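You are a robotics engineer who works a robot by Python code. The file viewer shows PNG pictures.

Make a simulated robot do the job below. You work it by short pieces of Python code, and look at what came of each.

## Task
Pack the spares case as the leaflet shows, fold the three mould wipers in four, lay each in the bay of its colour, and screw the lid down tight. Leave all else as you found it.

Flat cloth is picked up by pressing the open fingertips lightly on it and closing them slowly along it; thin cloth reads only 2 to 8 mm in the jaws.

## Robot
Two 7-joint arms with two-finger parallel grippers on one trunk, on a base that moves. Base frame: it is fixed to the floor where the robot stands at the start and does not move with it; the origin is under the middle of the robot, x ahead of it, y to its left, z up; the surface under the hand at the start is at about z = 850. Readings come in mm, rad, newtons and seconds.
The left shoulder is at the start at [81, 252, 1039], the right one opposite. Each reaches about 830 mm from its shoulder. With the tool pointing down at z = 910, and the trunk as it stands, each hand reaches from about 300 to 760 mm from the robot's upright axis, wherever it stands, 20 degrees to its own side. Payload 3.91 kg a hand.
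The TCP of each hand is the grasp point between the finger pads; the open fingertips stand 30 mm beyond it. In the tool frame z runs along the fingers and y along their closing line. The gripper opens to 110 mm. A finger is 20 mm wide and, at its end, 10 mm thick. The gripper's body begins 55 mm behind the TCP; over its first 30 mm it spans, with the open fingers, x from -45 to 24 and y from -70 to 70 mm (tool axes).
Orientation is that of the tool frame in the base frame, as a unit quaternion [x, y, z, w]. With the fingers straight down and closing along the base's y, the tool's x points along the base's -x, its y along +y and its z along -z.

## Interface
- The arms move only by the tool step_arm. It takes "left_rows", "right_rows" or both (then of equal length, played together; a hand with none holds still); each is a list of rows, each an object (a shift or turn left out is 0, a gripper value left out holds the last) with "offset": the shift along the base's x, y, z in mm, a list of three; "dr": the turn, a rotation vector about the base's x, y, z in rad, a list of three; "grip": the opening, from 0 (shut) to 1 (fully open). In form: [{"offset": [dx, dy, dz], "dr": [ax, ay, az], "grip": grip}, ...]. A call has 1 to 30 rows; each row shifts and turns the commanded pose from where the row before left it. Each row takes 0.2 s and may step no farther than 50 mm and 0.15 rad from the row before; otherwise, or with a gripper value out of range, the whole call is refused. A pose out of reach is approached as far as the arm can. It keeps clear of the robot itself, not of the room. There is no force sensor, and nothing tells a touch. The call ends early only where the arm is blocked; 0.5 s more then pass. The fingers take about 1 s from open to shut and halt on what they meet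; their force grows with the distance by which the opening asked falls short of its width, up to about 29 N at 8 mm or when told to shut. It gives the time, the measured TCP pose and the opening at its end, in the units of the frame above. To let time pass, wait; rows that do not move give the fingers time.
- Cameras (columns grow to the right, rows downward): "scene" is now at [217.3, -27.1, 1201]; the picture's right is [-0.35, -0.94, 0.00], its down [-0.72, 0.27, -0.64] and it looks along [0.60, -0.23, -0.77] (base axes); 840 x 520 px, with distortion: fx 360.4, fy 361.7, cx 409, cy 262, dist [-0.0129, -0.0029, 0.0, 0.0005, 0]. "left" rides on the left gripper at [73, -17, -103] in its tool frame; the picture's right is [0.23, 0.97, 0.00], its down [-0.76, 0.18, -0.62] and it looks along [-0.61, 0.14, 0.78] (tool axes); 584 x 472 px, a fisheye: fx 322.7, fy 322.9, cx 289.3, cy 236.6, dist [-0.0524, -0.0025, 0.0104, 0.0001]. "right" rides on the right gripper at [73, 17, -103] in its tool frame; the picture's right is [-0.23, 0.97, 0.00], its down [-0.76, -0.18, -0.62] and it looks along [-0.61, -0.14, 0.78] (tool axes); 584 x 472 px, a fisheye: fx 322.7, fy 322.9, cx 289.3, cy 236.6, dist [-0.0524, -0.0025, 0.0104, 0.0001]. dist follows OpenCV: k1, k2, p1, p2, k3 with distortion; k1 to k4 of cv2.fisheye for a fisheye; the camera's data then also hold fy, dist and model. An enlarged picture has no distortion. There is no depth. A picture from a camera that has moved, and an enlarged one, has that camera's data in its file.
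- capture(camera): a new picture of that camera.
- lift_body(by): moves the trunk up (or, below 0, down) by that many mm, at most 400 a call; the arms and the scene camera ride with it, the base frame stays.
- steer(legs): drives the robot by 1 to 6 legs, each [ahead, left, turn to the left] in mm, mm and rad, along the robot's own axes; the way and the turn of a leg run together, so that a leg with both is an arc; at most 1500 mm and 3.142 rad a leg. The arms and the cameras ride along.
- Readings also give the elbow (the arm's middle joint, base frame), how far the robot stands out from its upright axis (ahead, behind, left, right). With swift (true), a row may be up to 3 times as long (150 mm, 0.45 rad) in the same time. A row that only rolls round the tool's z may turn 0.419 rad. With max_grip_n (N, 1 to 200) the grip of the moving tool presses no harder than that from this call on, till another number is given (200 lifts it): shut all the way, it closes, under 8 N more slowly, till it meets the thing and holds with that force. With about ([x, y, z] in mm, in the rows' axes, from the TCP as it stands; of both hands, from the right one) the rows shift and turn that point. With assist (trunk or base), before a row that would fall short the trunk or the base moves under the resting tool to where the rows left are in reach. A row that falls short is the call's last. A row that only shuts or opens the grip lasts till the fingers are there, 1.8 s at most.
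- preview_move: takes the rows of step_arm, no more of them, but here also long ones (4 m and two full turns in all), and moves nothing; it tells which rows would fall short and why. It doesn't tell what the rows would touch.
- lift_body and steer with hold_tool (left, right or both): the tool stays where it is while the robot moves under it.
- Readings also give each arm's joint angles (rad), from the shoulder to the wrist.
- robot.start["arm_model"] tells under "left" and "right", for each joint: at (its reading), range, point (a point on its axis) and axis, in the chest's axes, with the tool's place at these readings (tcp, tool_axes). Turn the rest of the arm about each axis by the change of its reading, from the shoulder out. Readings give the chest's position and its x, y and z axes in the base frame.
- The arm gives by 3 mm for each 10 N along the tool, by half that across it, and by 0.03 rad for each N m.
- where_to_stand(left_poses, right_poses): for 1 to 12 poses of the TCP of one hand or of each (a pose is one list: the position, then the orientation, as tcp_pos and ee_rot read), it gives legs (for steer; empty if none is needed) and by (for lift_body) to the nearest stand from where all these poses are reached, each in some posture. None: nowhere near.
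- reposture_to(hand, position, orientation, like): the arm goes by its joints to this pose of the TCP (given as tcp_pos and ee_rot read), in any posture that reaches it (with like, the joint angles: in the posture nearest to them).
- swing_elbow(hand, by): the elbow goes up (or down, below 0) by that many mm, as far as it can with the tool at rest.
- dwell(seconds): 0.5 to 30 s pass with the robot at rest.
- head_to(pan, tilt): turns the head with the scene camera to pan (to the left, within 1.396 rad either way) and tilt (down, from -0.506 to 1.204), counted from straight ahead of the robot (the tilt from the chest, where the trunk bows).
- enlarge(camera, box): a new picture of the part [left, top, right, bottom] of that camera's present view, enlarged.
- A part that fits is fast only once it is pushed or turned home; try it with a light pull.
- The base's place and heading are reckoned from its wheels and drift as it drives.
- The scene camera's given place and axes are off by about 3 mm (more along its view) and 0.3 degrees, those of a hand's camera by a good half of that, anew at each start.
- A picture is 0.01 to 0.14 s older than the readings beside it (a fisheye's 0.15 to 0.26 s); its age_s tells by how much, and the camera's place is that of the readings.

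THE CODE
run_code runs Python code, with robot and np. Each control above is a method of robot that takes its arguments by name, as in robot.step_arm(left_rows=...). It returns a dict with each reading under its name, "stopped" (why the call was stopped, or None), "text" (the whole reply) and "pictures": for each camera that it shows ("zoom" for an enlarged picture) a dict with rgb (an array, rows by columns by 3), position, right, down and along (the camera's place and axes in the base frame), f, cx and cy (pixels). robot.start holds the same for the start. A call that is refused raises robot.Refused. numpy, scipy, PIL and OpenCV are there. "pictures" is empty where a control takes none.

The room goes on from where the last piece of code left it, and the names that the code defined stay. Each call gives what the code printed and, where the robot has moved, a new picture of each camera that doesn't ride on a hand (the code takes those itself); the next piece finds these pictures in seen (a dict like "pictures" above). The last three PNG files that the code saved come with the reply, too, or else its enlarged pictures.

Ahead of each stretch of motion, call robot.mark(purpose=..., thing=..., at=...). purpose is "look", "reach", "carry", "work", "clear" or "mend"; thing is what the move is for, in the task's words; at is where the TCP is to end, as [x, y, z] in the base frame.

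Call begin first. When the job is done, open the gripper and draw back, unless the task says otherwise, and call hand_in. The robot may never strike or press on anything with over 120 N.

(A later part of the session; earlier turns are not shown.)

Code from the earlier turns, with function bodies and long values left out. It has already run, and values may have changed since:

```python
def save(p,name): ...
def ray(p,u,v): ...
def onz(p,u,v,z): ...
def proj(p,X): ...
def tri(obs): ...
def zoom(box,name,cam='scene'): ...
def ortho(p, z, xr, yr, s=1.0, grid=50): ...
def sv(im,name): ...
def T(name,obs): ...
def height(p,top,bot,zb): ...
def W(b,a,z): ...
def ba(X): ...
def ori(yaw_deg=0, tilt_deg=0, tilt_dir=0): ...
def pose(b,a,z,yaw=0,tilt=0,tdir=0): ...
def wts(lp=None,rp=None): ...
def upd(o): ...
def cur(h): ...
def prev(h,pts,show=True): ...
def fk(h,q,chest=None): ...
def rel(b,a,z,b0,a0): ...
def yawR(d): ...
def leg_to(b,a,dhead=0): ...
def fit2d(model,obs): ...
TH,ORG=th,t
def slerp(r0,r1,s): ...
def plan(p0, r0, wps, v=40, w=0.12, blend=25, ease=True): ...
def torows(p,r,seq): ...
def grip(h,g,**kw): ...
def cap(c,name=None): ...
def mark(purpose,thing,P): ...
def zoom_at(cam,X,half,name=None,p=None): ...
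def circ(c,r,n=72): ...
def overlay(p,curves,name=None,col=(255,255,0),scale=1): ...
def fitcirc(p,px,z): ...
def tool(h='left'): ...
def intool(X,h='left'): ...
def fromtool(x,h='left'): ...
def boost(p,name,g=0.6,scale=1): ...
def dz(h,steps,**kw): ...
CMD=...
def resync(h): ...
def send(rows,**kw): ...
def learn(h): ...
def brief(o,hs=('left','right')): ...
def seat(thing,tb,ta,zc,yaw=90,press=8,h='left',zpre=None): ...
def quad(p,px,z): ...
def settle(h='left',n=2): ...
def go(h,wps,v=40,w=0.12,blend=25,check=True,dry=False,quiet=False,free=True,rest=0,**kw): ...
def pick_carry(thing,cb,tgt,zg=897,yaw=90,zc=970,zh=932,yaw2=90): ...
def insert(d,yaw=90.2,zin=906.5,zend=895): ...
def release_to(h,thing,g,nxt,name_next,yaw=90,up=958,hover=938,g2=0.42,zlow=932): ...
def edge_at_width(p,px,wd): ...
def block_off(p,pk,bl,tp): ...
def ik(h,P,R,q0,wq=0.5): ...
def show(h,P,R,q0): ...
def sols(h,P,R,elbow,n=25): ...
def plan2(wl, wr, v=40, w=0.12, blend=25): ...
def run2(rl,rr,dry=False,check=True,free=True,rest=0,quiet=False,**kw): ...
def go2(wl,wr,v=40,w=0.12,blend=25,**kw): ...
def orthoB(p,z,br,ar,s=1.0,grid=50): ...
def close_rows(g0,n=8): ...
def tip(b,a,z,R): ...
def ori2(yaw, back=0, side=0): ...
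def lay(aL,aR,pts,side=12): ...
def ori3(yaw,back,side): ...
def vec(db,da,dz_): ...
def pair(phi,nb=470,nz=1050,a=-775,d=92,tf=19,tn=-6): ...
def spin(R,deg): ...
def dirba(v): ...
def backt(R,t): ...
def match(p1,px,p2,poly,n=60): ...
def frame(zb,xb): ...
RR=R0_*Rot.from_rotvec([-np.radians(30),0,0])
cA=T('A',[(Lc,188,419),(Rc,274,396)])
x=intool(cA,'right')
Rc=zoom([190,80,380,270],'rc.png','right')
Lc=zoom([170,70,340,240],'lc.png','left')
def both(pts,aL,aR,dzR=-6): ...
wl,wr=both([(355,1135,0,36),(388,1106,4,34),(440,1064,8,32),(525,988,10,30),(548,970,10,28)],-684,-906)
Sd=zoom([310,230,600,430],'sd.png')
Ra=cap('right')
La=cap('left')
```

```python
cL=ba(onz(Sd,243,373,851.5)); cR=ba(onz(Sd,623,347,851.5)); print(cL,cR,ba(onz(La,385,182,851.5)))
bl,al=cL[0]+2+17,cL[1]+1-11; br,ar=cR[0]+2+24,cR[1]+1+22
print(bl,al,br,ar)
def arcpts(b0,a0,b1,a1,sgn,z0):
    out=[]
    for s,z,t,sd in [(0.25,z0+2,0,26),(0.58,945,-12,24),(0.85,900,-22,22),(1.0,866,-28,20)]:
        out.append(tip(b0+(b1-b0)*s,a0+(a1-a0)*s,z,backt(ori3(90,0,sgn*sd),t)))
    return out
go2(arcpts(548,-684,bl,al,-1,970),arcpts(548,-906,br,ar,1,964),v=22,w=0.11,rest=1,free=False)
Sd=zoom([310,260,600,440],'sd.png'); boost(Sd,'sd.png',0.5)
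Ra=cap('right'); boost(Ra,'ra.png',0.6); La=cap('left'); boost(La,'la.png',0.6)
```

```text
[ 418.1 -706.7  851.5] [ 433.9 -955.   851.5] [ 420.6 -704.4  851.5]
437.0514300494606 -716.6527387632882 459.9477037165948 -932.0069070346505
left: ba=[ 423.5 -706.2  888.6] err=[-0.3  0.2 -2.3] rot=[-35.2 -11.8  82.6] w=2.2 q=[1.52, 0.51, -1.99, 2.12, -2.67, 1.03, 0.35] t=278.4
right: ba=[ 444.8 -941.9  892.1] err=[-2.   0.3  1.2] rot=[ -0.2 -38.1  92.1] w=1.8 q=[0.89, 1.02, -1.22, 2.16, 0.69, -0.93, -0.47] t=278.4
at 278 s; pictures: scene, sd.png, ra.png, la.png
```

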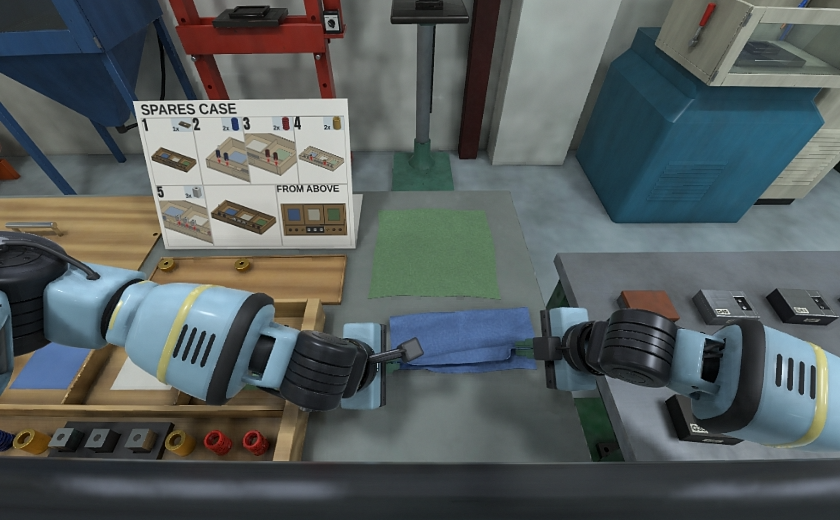

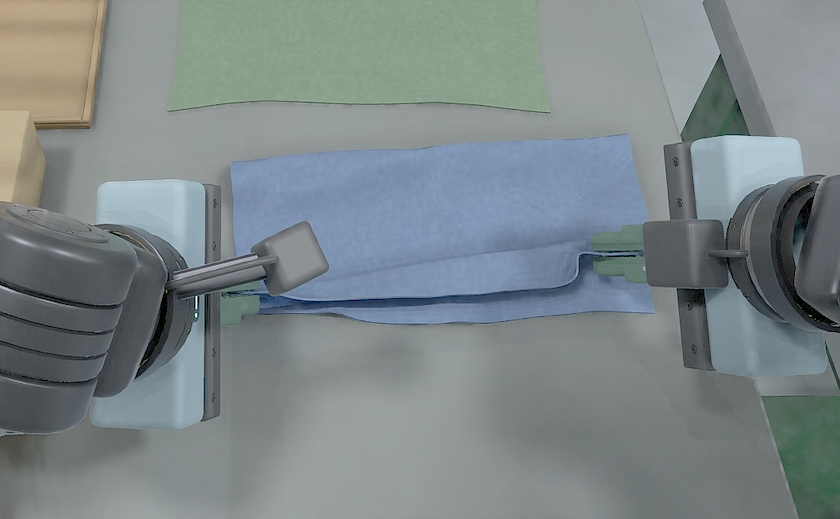

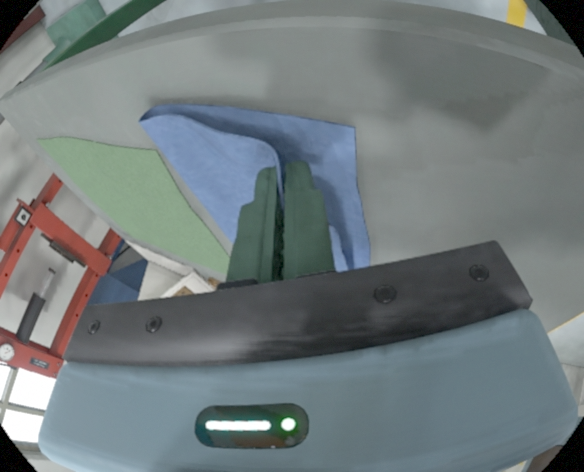

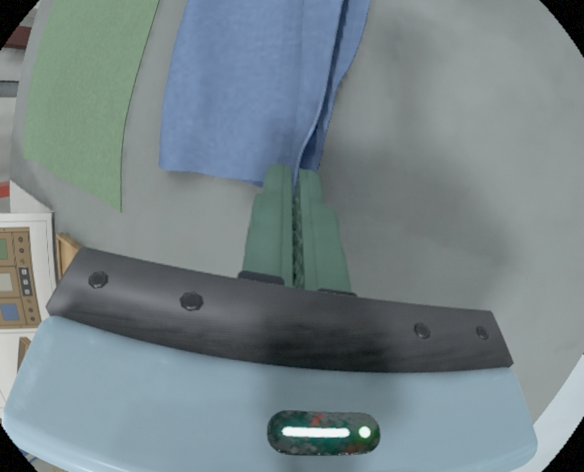

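```python
print('fold',ba(onz(Sd,232,161,856)),ba(onz(Sd,627,134,856)))
RLf,RRf=backt(ori3(90,0,-20),-28),backt(ori3(90,0,20),-28)
rl,rr=plan2([tip(bl-4,al+2,865,RLf)],[tip(br-5,ar-3,865,RRf)],v=6)
mark('clear','blue wiper',W(400,-700,940))
run2(rl+[{'grip':0.15}],rr+[{'grip':0.15}],check=False,free=False,quiet=True)
go2([tip(bl-28,al+12,874,RLf),tip(bl-32,al+15,925,ori3(90,-10,-12))],[tip(br-36,ar-14,874,RRf),tip(br-40,ar-15,925,ori3(90,-10,12))],v=[14,28],w=0.1,blend=10,rest=1)
Sd=zoom([310,260,600,440],'sd.png'); boost(Sd,'sd.png',0.5)
sv(orthoB(Sd,853,(380,600),(-990,-670),2.8,20),'o1.png')
Ra=cap('right'); boost(Ra,'ra.png',0.6)
```

```text
fold [ 528.7 -708.8  856. ] [ 547.6 -968.5  856. ]
left: ba=[ 399.7 -694.   954.5] err=[-0.2  1.5  0.6] rot=[-17.4  -1.   90.3] w=17.2 q=[1.71, 0.5, -1.88, 2.15, -2.02, 1.14, 0.22] t=280.9
right: ba=[ 414.4 -951.8  954.7] err=[-0.4  1.4  0.8] rot=[  4.3 -16.9  88.4] w=17.0 q=[1.08, 1.0, -1.16, 2.24, 1.11, -1.38, -0.41] t=280.9
at 281 s; pictures: scene, sd.png, o1.png, ra.png
```

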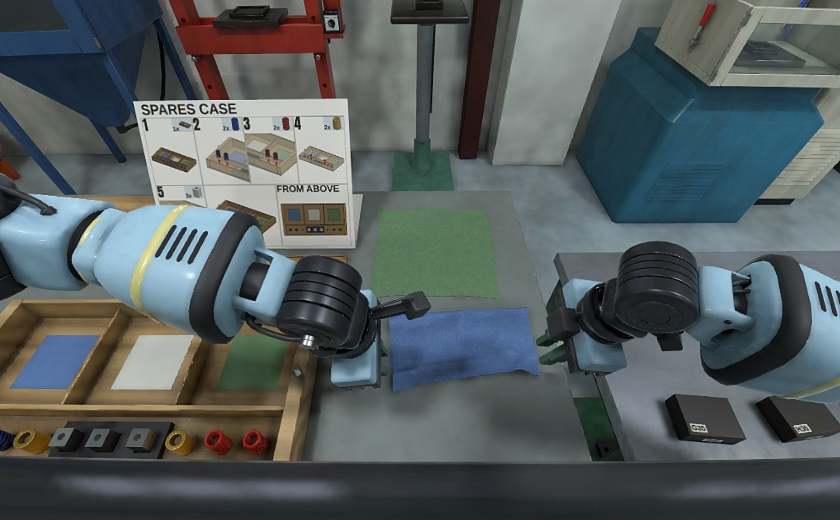

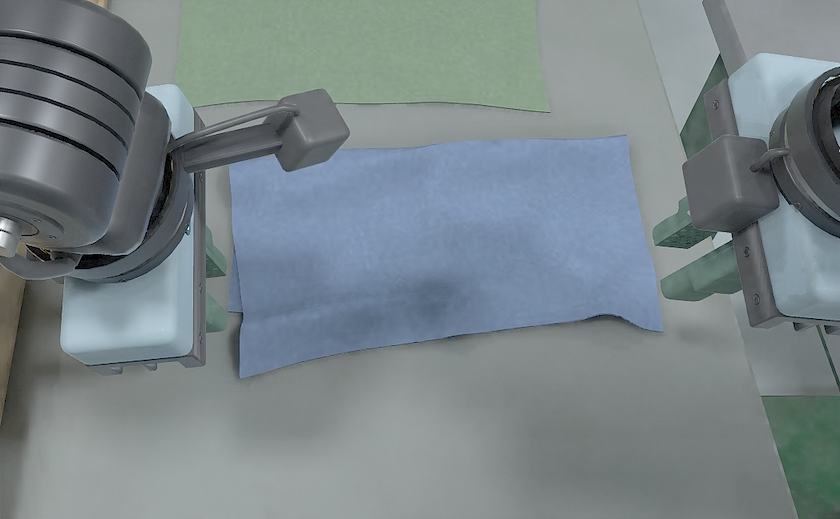

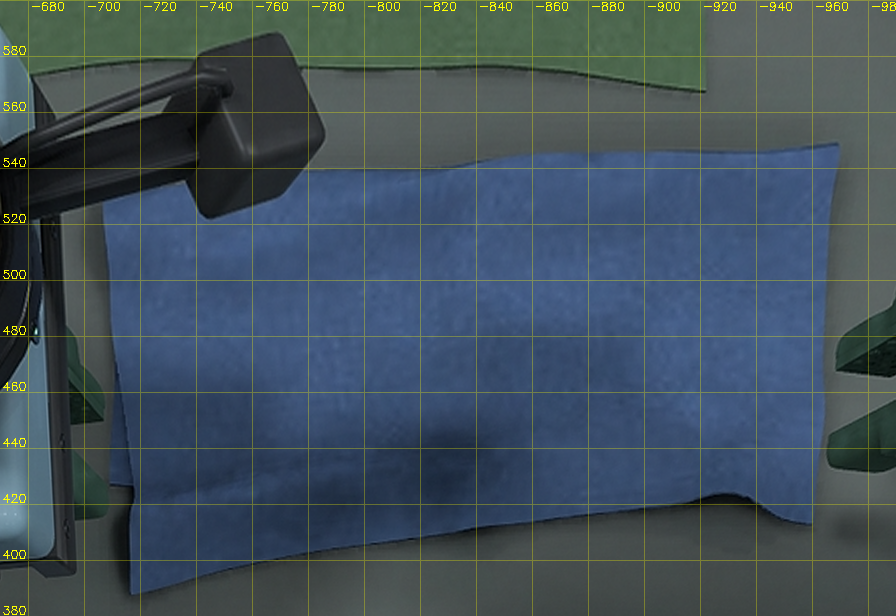

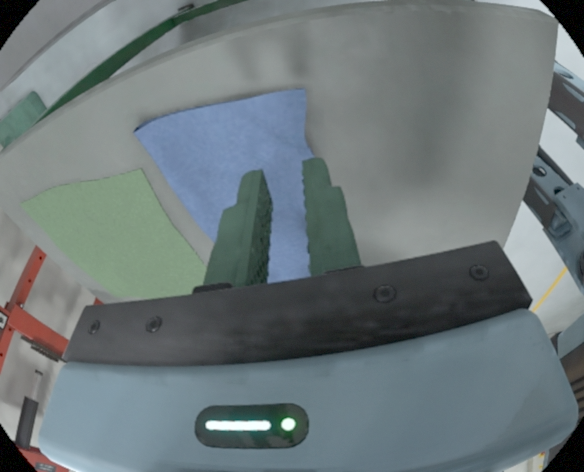

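```python
ps=cap('scene'); pl=cap('left'); pr=cap('right')
save(ps,'s.png') if False else None
from PIL import Image
Image.fromarray(ps['rgb']).save('s.png'); Image.fromarray(pl['rgb']).save('l.png'); Image.fromarray(pr['rgb']).save('r.png')
```

```text
at 281 s; pictures: s.png, l.png, r.png
```

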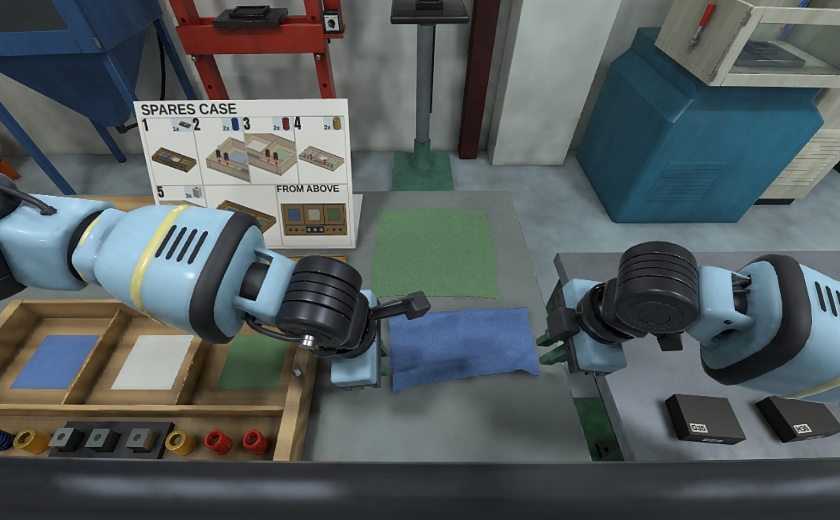

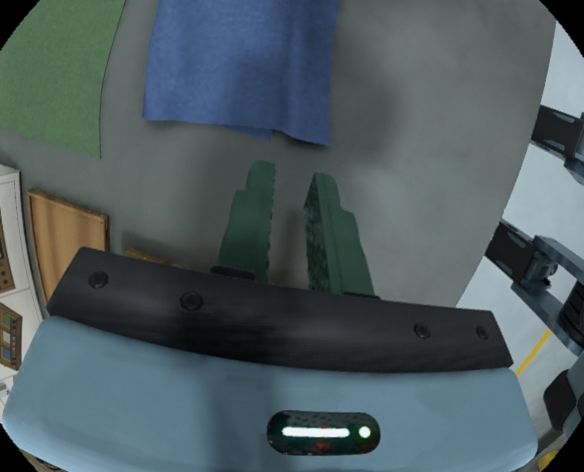

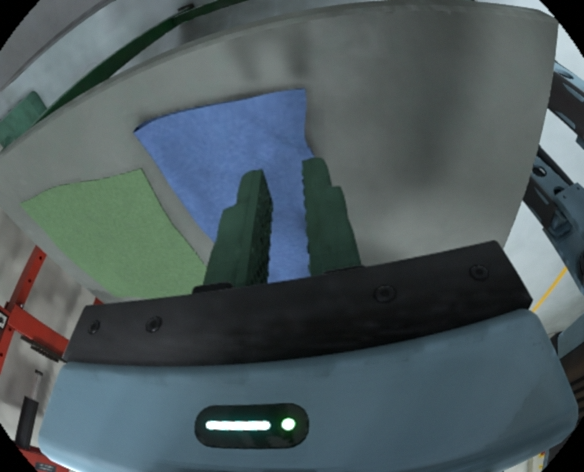

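```python
z1=zoom([120,60,360,200],'z1.png','left')
z2=zoom([110,60,350,200],'z2.png','right')
z3=zoom([375,290,555,402],'z3.png','scene')
```

```text
at 281 s; pictures: z1.png, z2.png, z3.png
```

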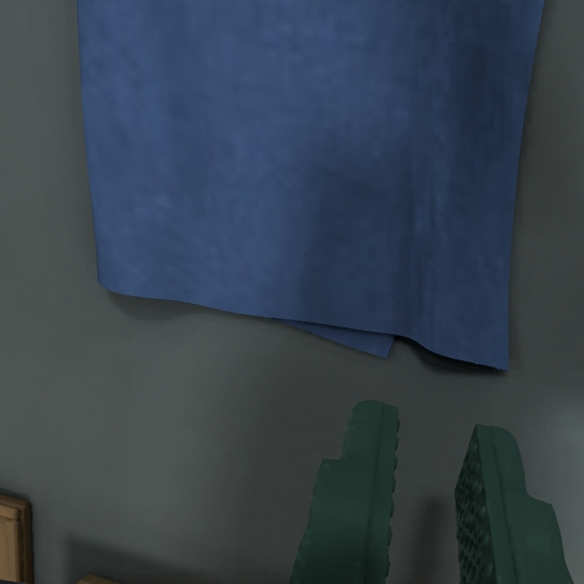

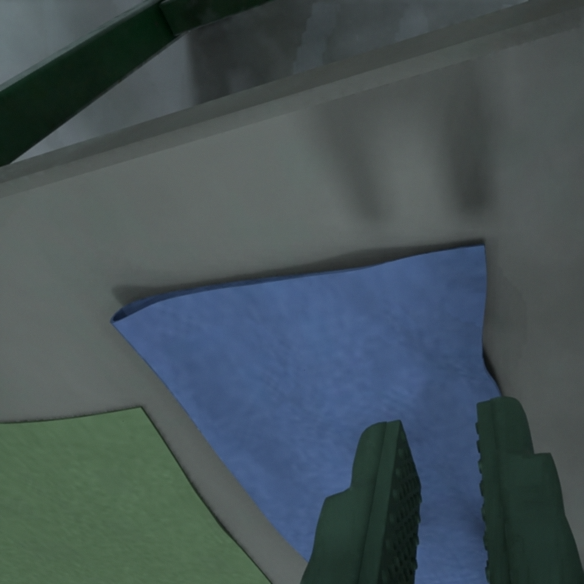

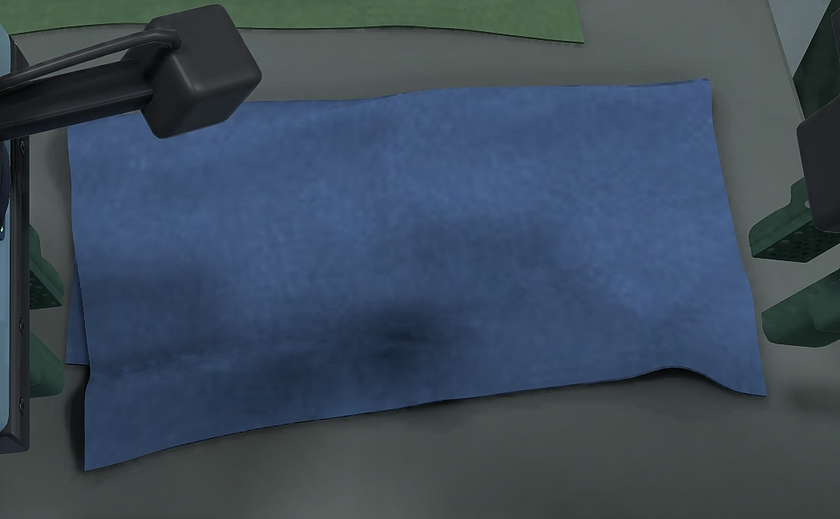

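```python
def show_ortho(p,z,br,ar,s,grid,name):
    im=orthoB(p,z,br,ar,s,grid)
    if not hasattr(im,'save'): im=Image.fromarray(im)
    im.save(name); return im
show_ortho(z3,853,(360,600),(-1010,-660),2.5,20,'o1.png')
show_ortho(z1,853,(360,600),(-860,-660),3,20,'o2.png')
show_ortho(z2,853,(360,600),(-1010,-810),3,20,'o3.png')
```

```text
at 281 s; pictures: o1.png, o2.png, o3.png
```

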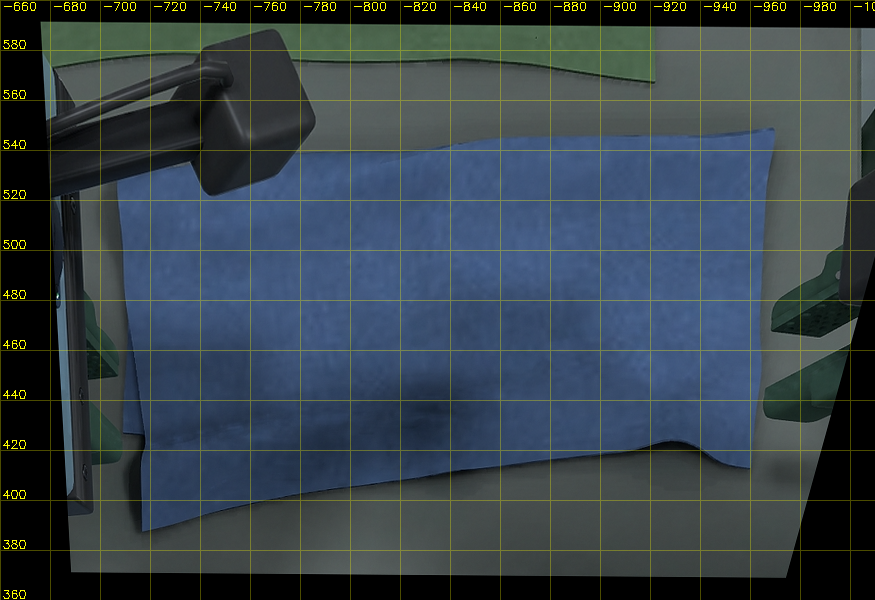

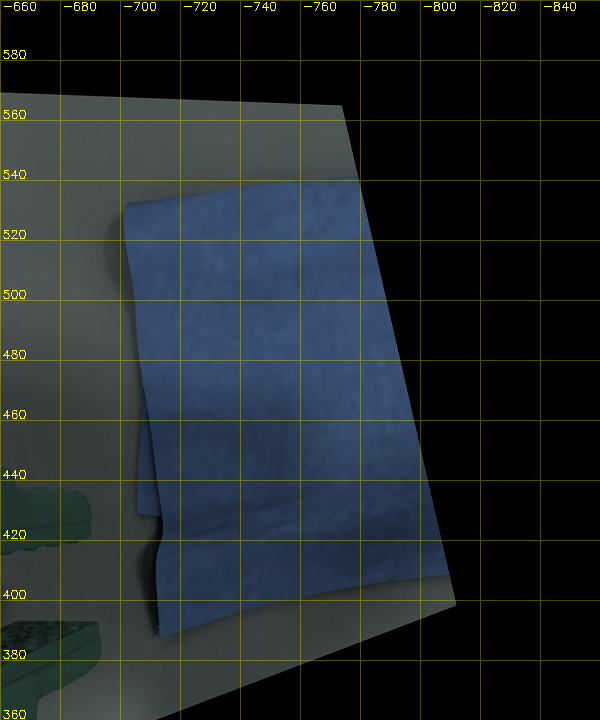

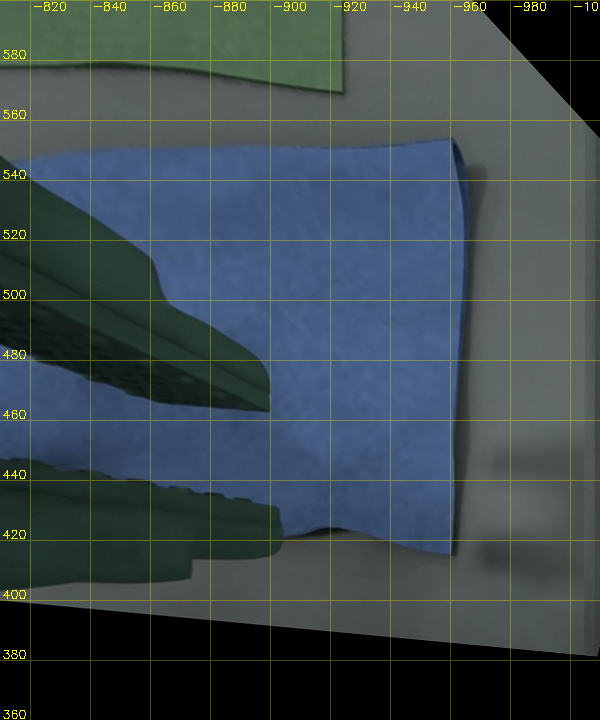

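```python
RL=ori3(90,-3.5,-8); RR=ori(0)
gl,gr=0.26,0.33
wl=[tip(412,-733,885,RL)+(gl,), tip(412,-733,858,RL)+(gl,)]
wr=[tip(423,-926,885,RR)+(gr,), tip(423,-926,864,RR)+(gr,)]
mark('mend','blue wiper',tip(412,-733,851,RL)[0])
for h,w in (('left',[tip(545,-733,958,RL)]),('right',[tip(423,-926,864,RR),tip(550,-908,958,RR)])): prev(h,w)
o=go2(wl,wr,v=30,w=0.14,blend=10,rest=1)
pl=cap('left'); pr=cap('right')
z1=zoom_at('left',W(412,-733,853),90,'z1.png',pl); z2=zoom_at('right',W(423,-926,853),90,'z2.png',pr)
```

```text
left [ 658.3 -645.5  987.7] every row is in reach
right [ 694.  -821.2  988. ] every row is in reach
left: ba=[ 408.6 -728.8  886.8] err=[-1.6  0.  -0.9] rot=[-9.6  2.2 90.4] w=28.7 q=[1.61, 0.32, -1.93, 1.88, -1.93, 1.1, 0.11] t=284.1
right: ba=[ 422.9 -925.5  892.6] err=[-0.1  0.5 -1.4] rot=[ 0.1 -0.1 -0.1] w=35.8 q=[0.93, 0.69, -1.07, 2.0, 0.97, -1.72, 1.09] t=284.1
at 284 s; pictures: scene, z1.png, z2.png
```

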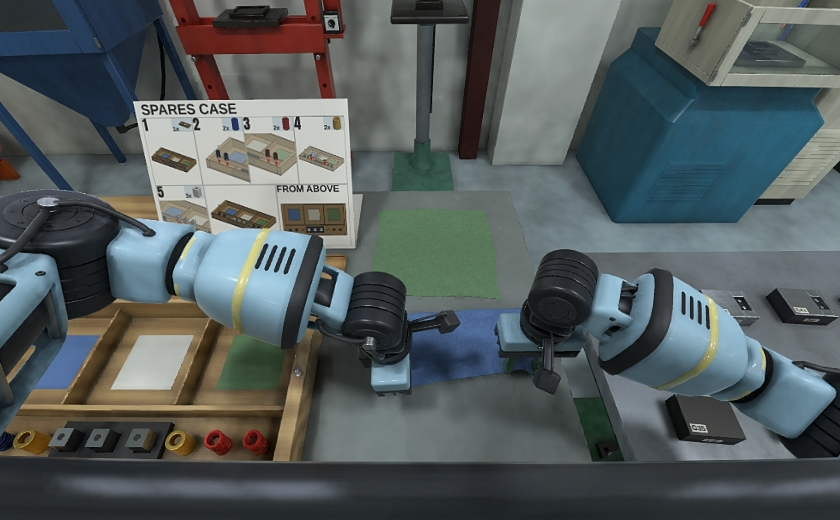

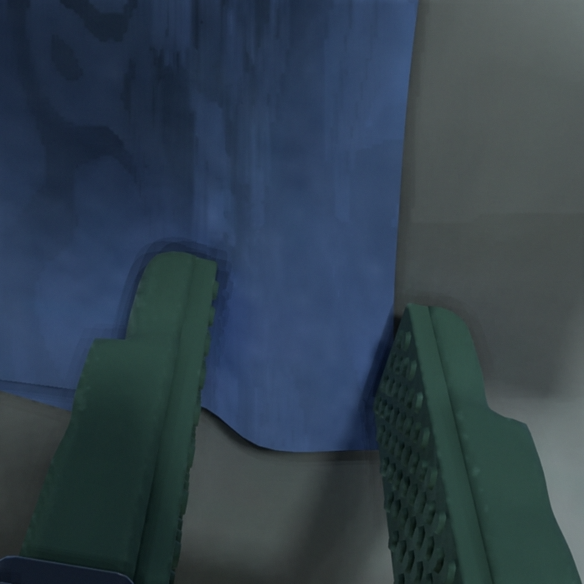

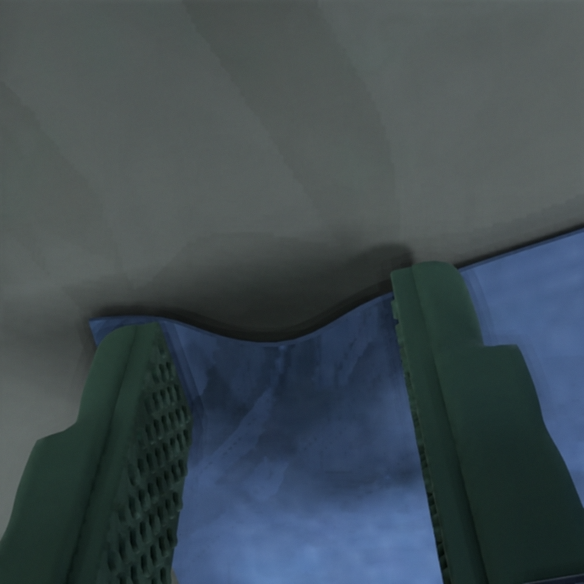

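```python
o=go2([tip(415,-733,850.5,RL)],[tip(423.5,-926,848.8,RR)],v=8,w=0.1,blend=1,free=False,check=False,rest=1)
eb=dirba(1,0,0) if False else np.array([np.cos(TH),np.sin(TH),0]); ea=np.array([-np.sin(TH),np.cos(TH),0])
def close_shift(g0,vec,n=8):
    return [{'offset':[float(x) for x in np.array(vec)/n],'grip':float(g)} for g in np.linspace(g0,0,n+1)[1:]]
o=run2(close_shift(gl,eb*11+np.array([0,0,0.4])),close_shift(gr,ea*15),check=False,free=False,rest=1)
z1=zoom_at('left',W(425,-733,858),90,'z1.png'); z2=zoom_at('right',W(423,-911,858),90,'z2.png')
```

```text
left: ba=[ 412.3 -729.3  883.6] err=[-0.8 -0.5  3.4] rot=[-9.4  2.1 90.2] w=28.2 q=[1.6, 0.31, -1.93, 1.86, -1.93, 1.1, 0.1] t=285.6
right: ba=[ 423.6 -924.   882.4] err=[0.1 2.  3.6] rot=[ 0.1 -0.3  0. ] w=35.8 q=[0.92, 0.68, -1.08, 1.98, 0.95, -1.7, 1.08] t=285.6
left: ba=[ 424.6 -729.8  883.4] err=[ 0.5 -1.   2.8] rot=[-9.6  2.2 89.9] w=2.0 q=[1.6, 0.31, -1.92, 1.82, -1.91, 1.09, 0.05] t=287.7
right: ba=[ 422.2 -909.9  882.6] err=[-1.3  1.1  3.8] rot=[-0.1 -0.4 -0.1] w=2.3 q=[0.93, 0.64, -1.09, 1.97, 0.93, -1.72, 1.11] t=287.7
at 288 s; pictures: scene, z1.png, z2.png
```

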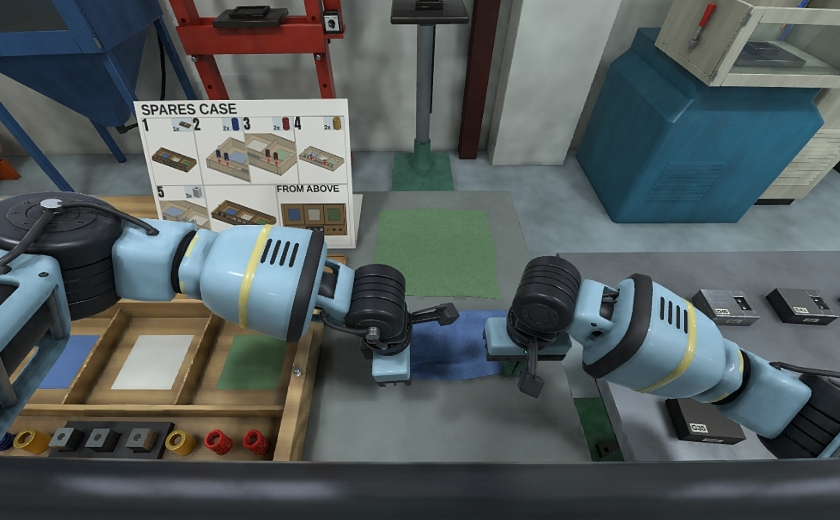

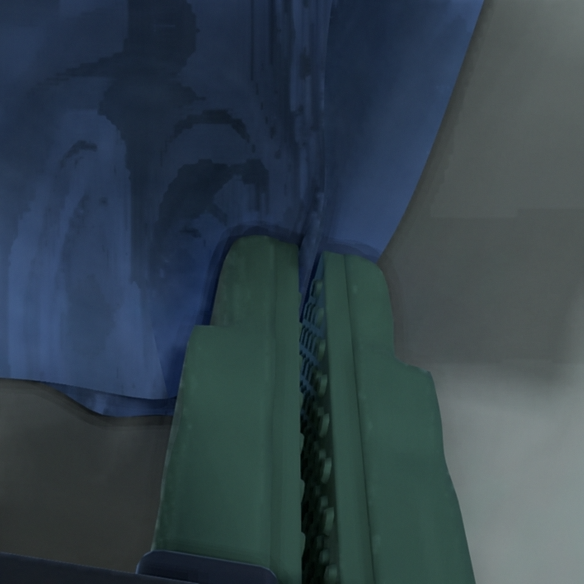

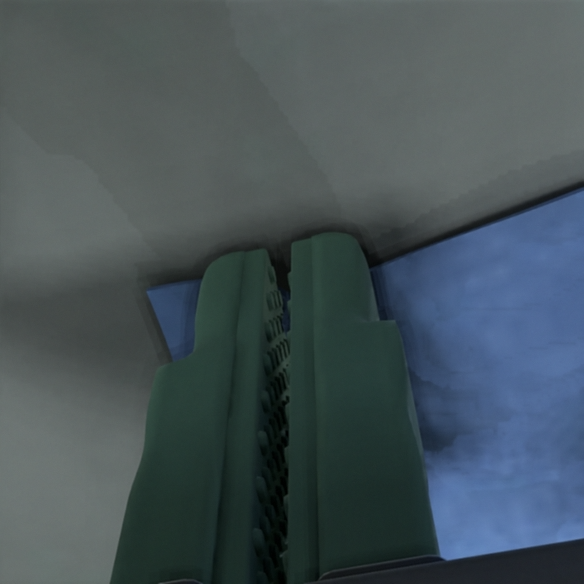

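```python
o=go2([tip(428,-733,862,RL),tip(446,-733,900,RL)],[tip(425,-911,862,RR),tip(443,-911,900,RR)],v=18,w=0.1,blend=8,free=True,rest=1)
pl=cap('left','l.png'); pr=cap('right','r.png'); z3=zoom([375,290,555,402],'z3.png','scene')
```

```text
left: ba=[ 445.5 -729.5  931. ] err=[ 1.3 -0.6  1.3] rot=[-9.6  2.2 89.9] w=2.0 q=[1.68, 0.34, -1.86, 1.82, -1.8, 1.14, -0.02] t=289.1
right: ba=[ 443.4 -908.8  931. ] err=[0.4 2.2 1. ] rot=[0. 0. 0.] w=2.3 q=[1.03, 0.63, -1.05, 1.97, 1.04, -1.81, 1.11] t=289.1
at 289 s; pictures: scene, l.png, r.png, z3.png
```

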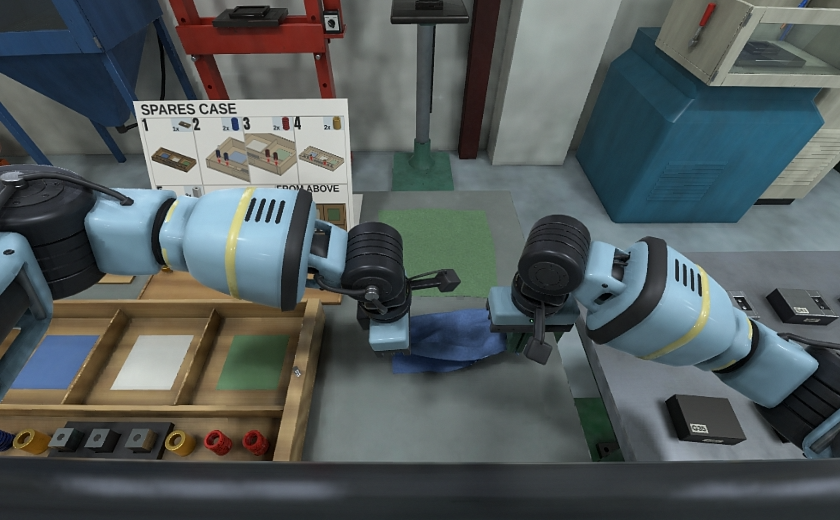

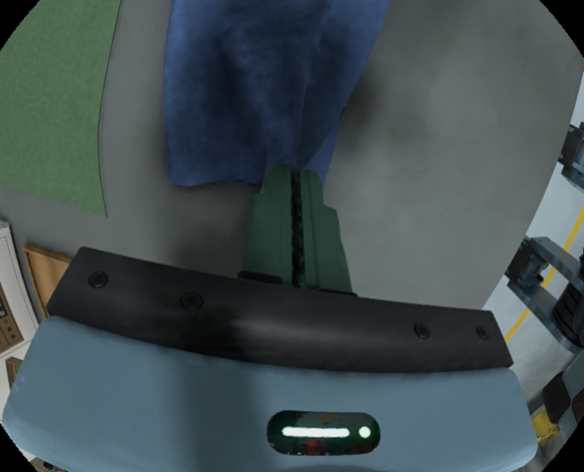

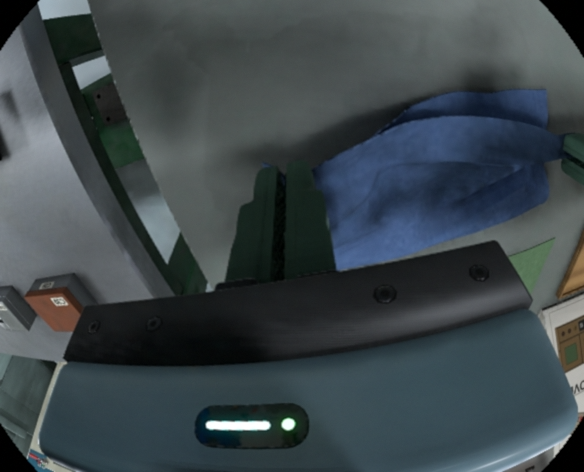

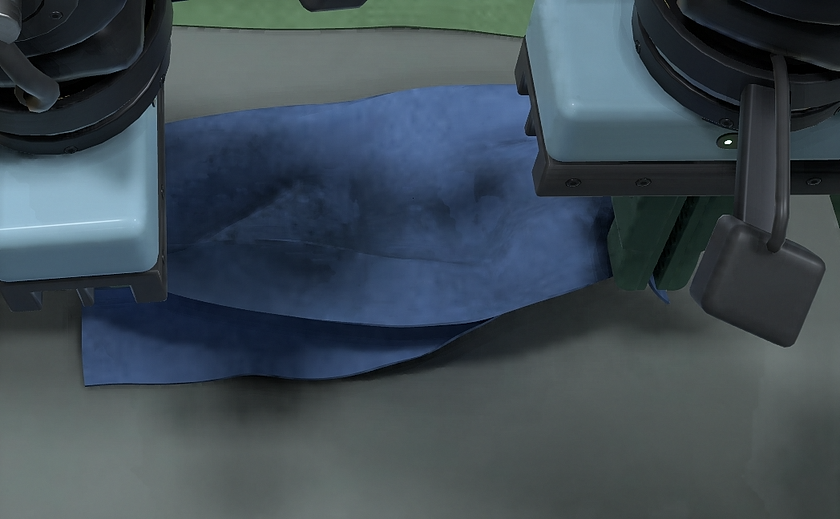

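```python
show_ortho(z3,853,(360,600),(-1010,-660),2.5,20,'o1.png')
z2=zoom([240,70,570,290],'z2.png','right'); boost(z2,'z2.png',0.7)
z1=zoom([150,0,400,230],'z1.png','left'); boost(z1,'z1.png',0.7)
```

```text
at 289 s; pictures: o1.png, z2.png, z1.png
```

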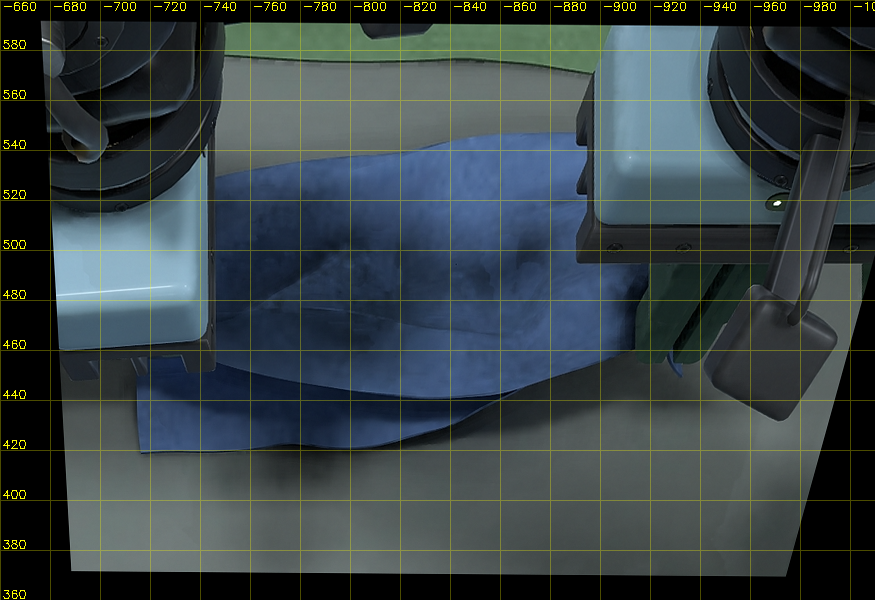

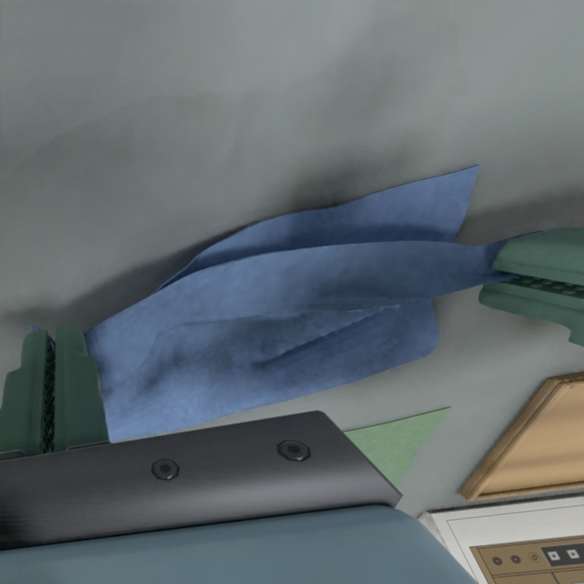

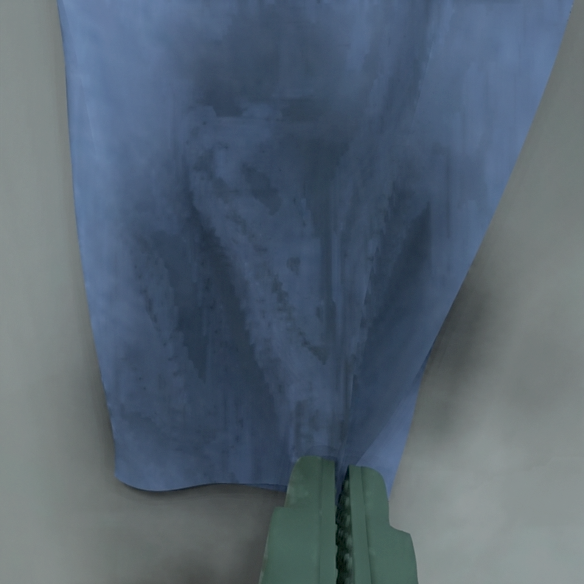

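```python
RL0=ori3(90,0,-8)
mark('mend','blue wiper',tip(451,-735,851,RL0)[0])
o=go2([tip(451,-735,872,RL0),tip(451,-735,861,RL0)],[tip(441,-908,884,RR),tip(440,-907,878,RR)],v=14,w=0.1,blend=5,free=True,rest=1)
pl=cap('left'); pr=cap('right')
z1=zoom_at('left',W(435,-735,853),100,'z1.png',pl); boost(z1,'z1.png',0.7)
z2=zoom_at('right',W(440,-735,853),70,'z2.png',pr); boost(z2,'z2.png',0.7)
z3=zoom([375,290,555,402],'z3.png','scene'); show_ortho(z3,853,(360,600),(-1010,-660),2.5,20,'z3.png')
```

```text
left: ba=[ 451.4 -732.7  890.4] err=[ 0.4 -1.8 -0.3] rot=[-7.3  5.2 89.8] w=2.0 q=[1.6, 0.3, -1.87, 1.7, -1.77, 1.11, -0.11] t=290.3
right: ba=[ 438.2 -905.7  908.6] err=[-1.8  1.3  0.6] rot=[-0.1  0.1  0. ] w=2.3 q=[0.99, 0.62, -1.08, 1.95, 0.99, -1.76, 1.1] t=290.3
at 290 s; pictures: scene, z1.png, z2.png, z3.png
```

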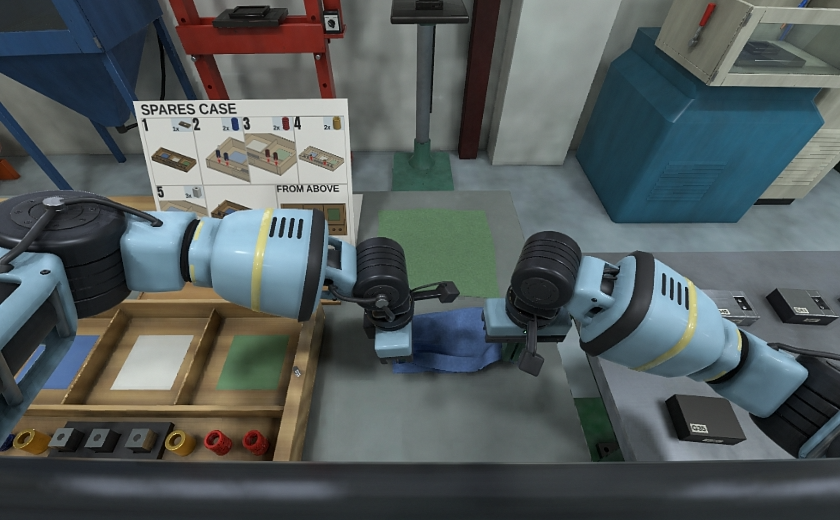

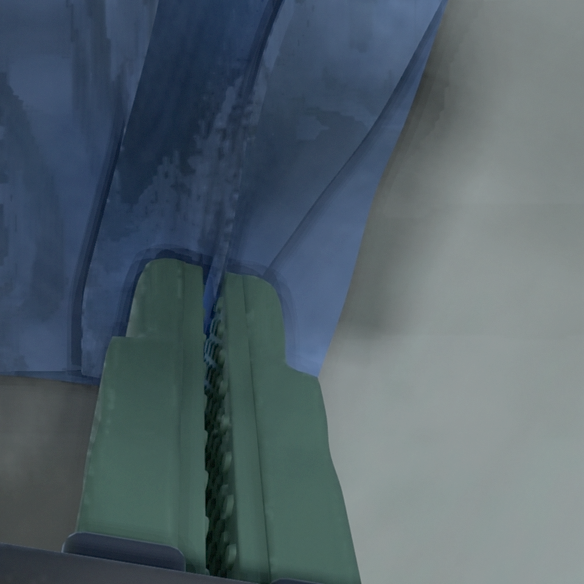

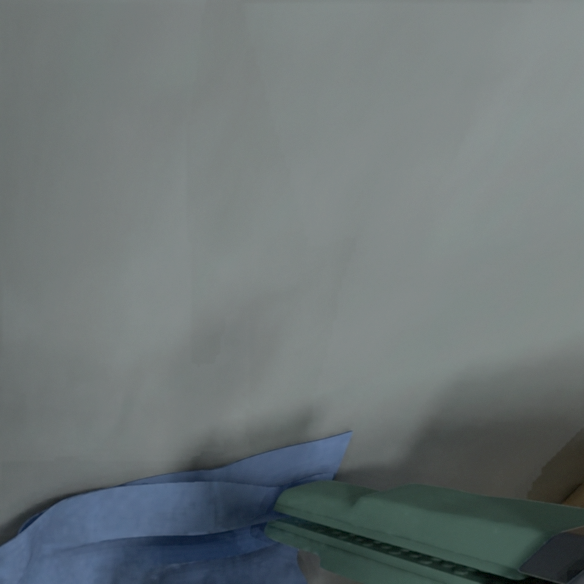

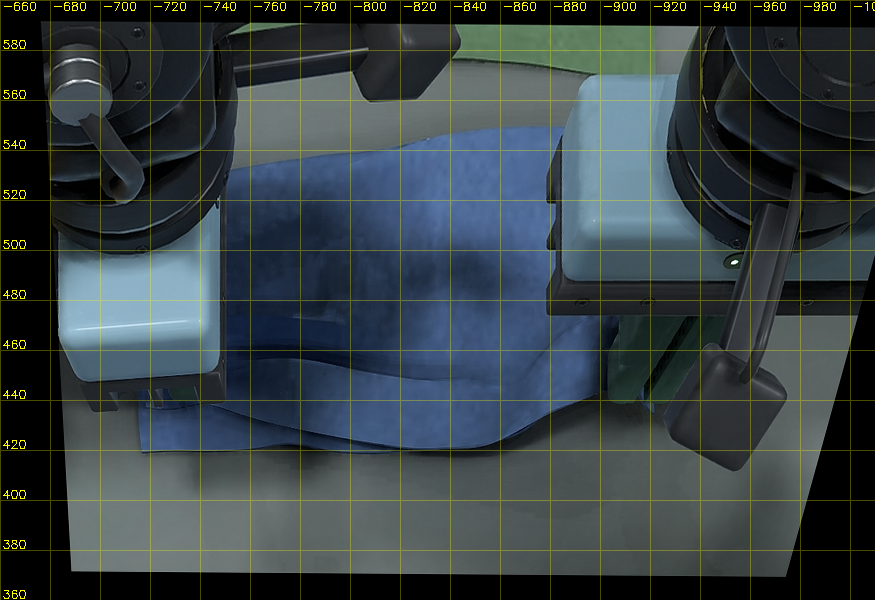

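```python
print(proj(pr,W(445,-725,855)))
u,v=proj(pr,W(445,-735,855))[0]
z2=zoom([int(u-70),int(v-50),min(584,int(u+50)),int(v+70)],'z2.png','right'); boost(z2,'z2.png',0.7)
z3=zoom([378,335,448,379],'z3.png','scene'); boost(z3,'z3.png',0.7)
boost(pl,'l.png',0.7)
```

```text
[[555.4 136.7]]
at 290 s; pictures: z2.png, z3.png, l.png
```

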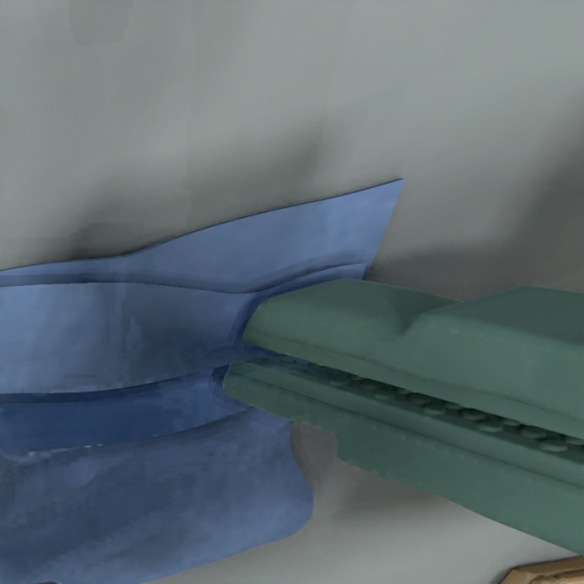

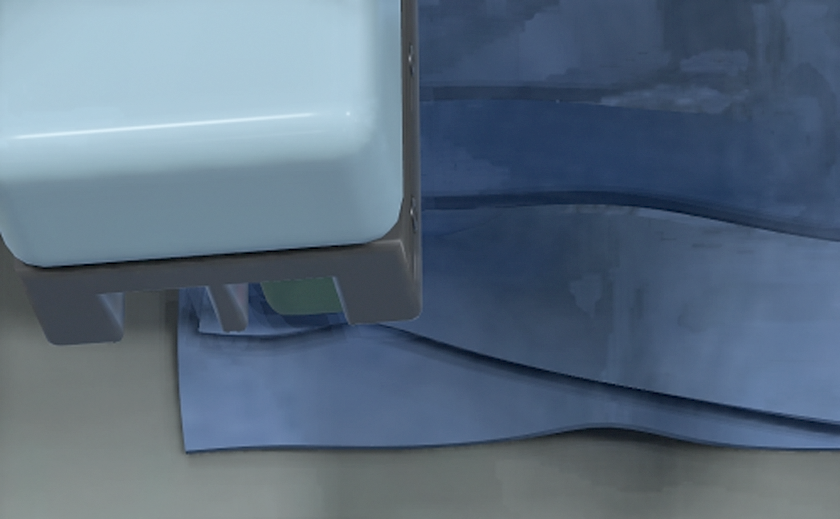

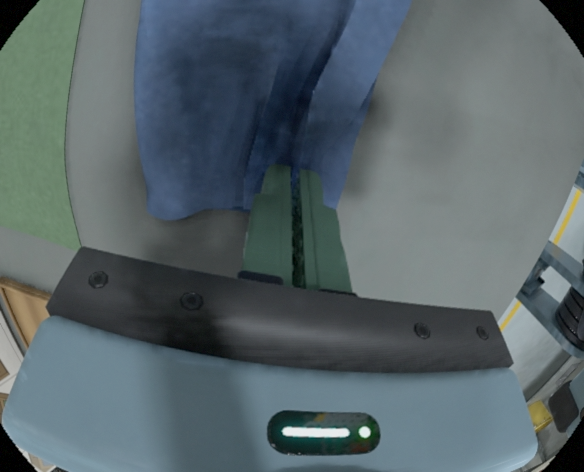

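```python
o=go('left',[tip(449,-735,851.5,RL0)],v=8,blend=1,free=False,check=False,quiet=True)
g=0.22
rows=[{'offset':[float(x) for x in -eb*11/4],'grip':float(gg)} for gg in np.linspace(0.03,g,5)[1:]]+[{'offset':[0,0,0]}]+close_shift(g,eb*11,7)+[{'offset':[0,0,0]}]
o=send({'left':rows}); brief(o,('left',))
o=go2([tip(451,-735,866,RL0),tip(462,-735,905,RL0)],[tip(444,-907,885,RR),tip(456,-907,905,RR)],v=18,w=0.1,blend=8,free=True,rest=1)
pl=cap('left','l.png'); pr=cap('right','r.png'); z3=zoom([375,290,555,402],'z3.png','scene')
```

```text
left: ba=[ 448.7 -730.9  883.8] err=[-0.3 -0.1  2.6] rot=[-7.5  5.4 89.7] w=2.0 q=[1.6, 0.3, -1.89, 1.7, -1.77, 1.09, -0.11] t=293.8
left: ba=[ 461.9 -731.7  933.7] err=[-0.1 -0.9 -1. ] rot=[-7.3  5.5 89.8] w=2.0 q=[1.67, 0.32, -1.83, 1.72, -1.68, 1.16, -0.14] t=295.3
right: ba=[ 456.  -905.6  936. ] err=[-0.   1.4  1. ] rot=[-0.1 -0.  -0.1] w=2.3 q=[1.08, 0.61, -1.08, 1.92, 1.06, -1.79, 1.1] t=295.3
at 295 s; pictures: scene, l.png, r.png, z3.png
```

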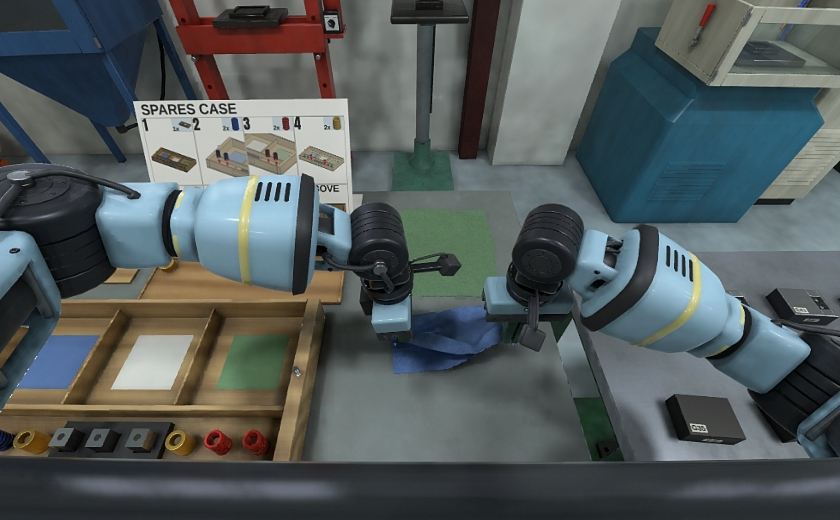

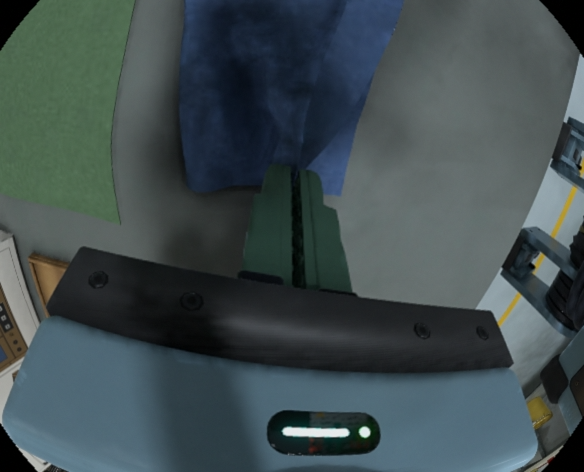

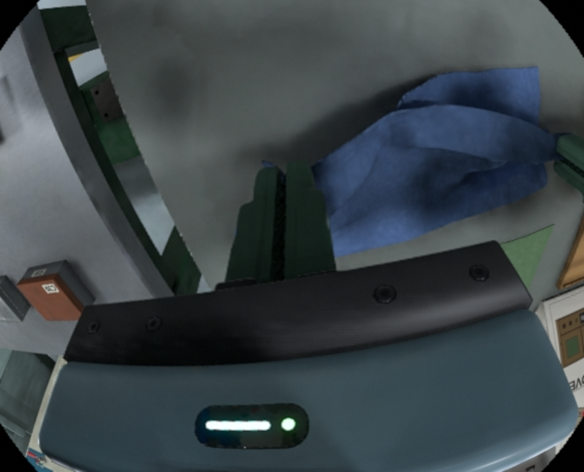

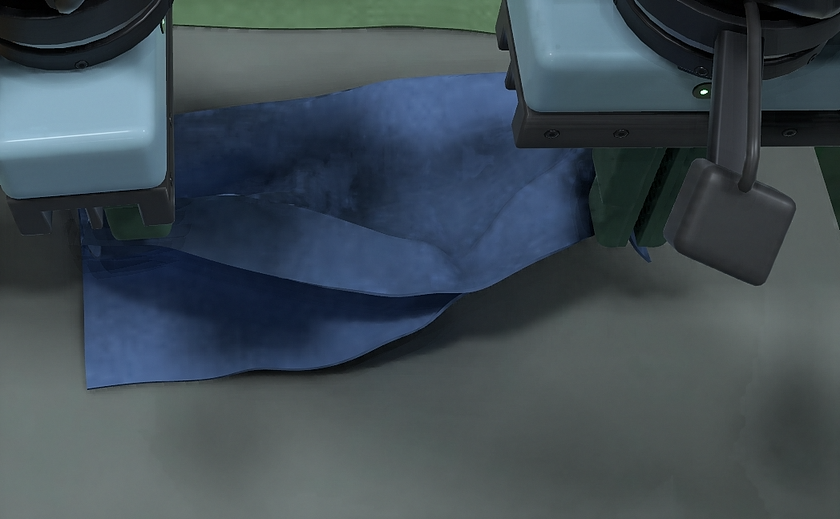

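```python
mark('mend','blue wiper',tip(535,-770,928,RL0)[0])
o=go2([tip(480,-745,920,RL0),tip(512,-760,930,RL0),tip(535,-770,928,RL0)],[tip(440,-908,880,RR),tip(431,-908,864,RR),tip(430,-908,860,RR)],v=20,w=0.1,blend=10,free=True,rest=1)
pl=cap('left','l.png'); pr=cap('right','r.png'); z3=zoom([375,290,555,402],'z3.png','scene')
```

```text
left: ba=[ 533.3 -765.9  957. ] err=[-1.7 -0.1 -0.7] rot=[-7.3  5.5 89.8] w=2.0 q=[1.68, 0.16, -1.76, 1.36, -1.56, 1.23, -0.37] t=296.9
right: ba=[ 430.1 -907.4  889.9] err=[ 0.1  0.6 -0.1] rot=[ 0.  -0.2  0. ] w=2.3 q=[0.98, 0.64, -1.12, 1.95, 0.97, -1.71, 1.12] t=296.9
at 297 s; pictures: scene, l.png, r.png, z3.png
```

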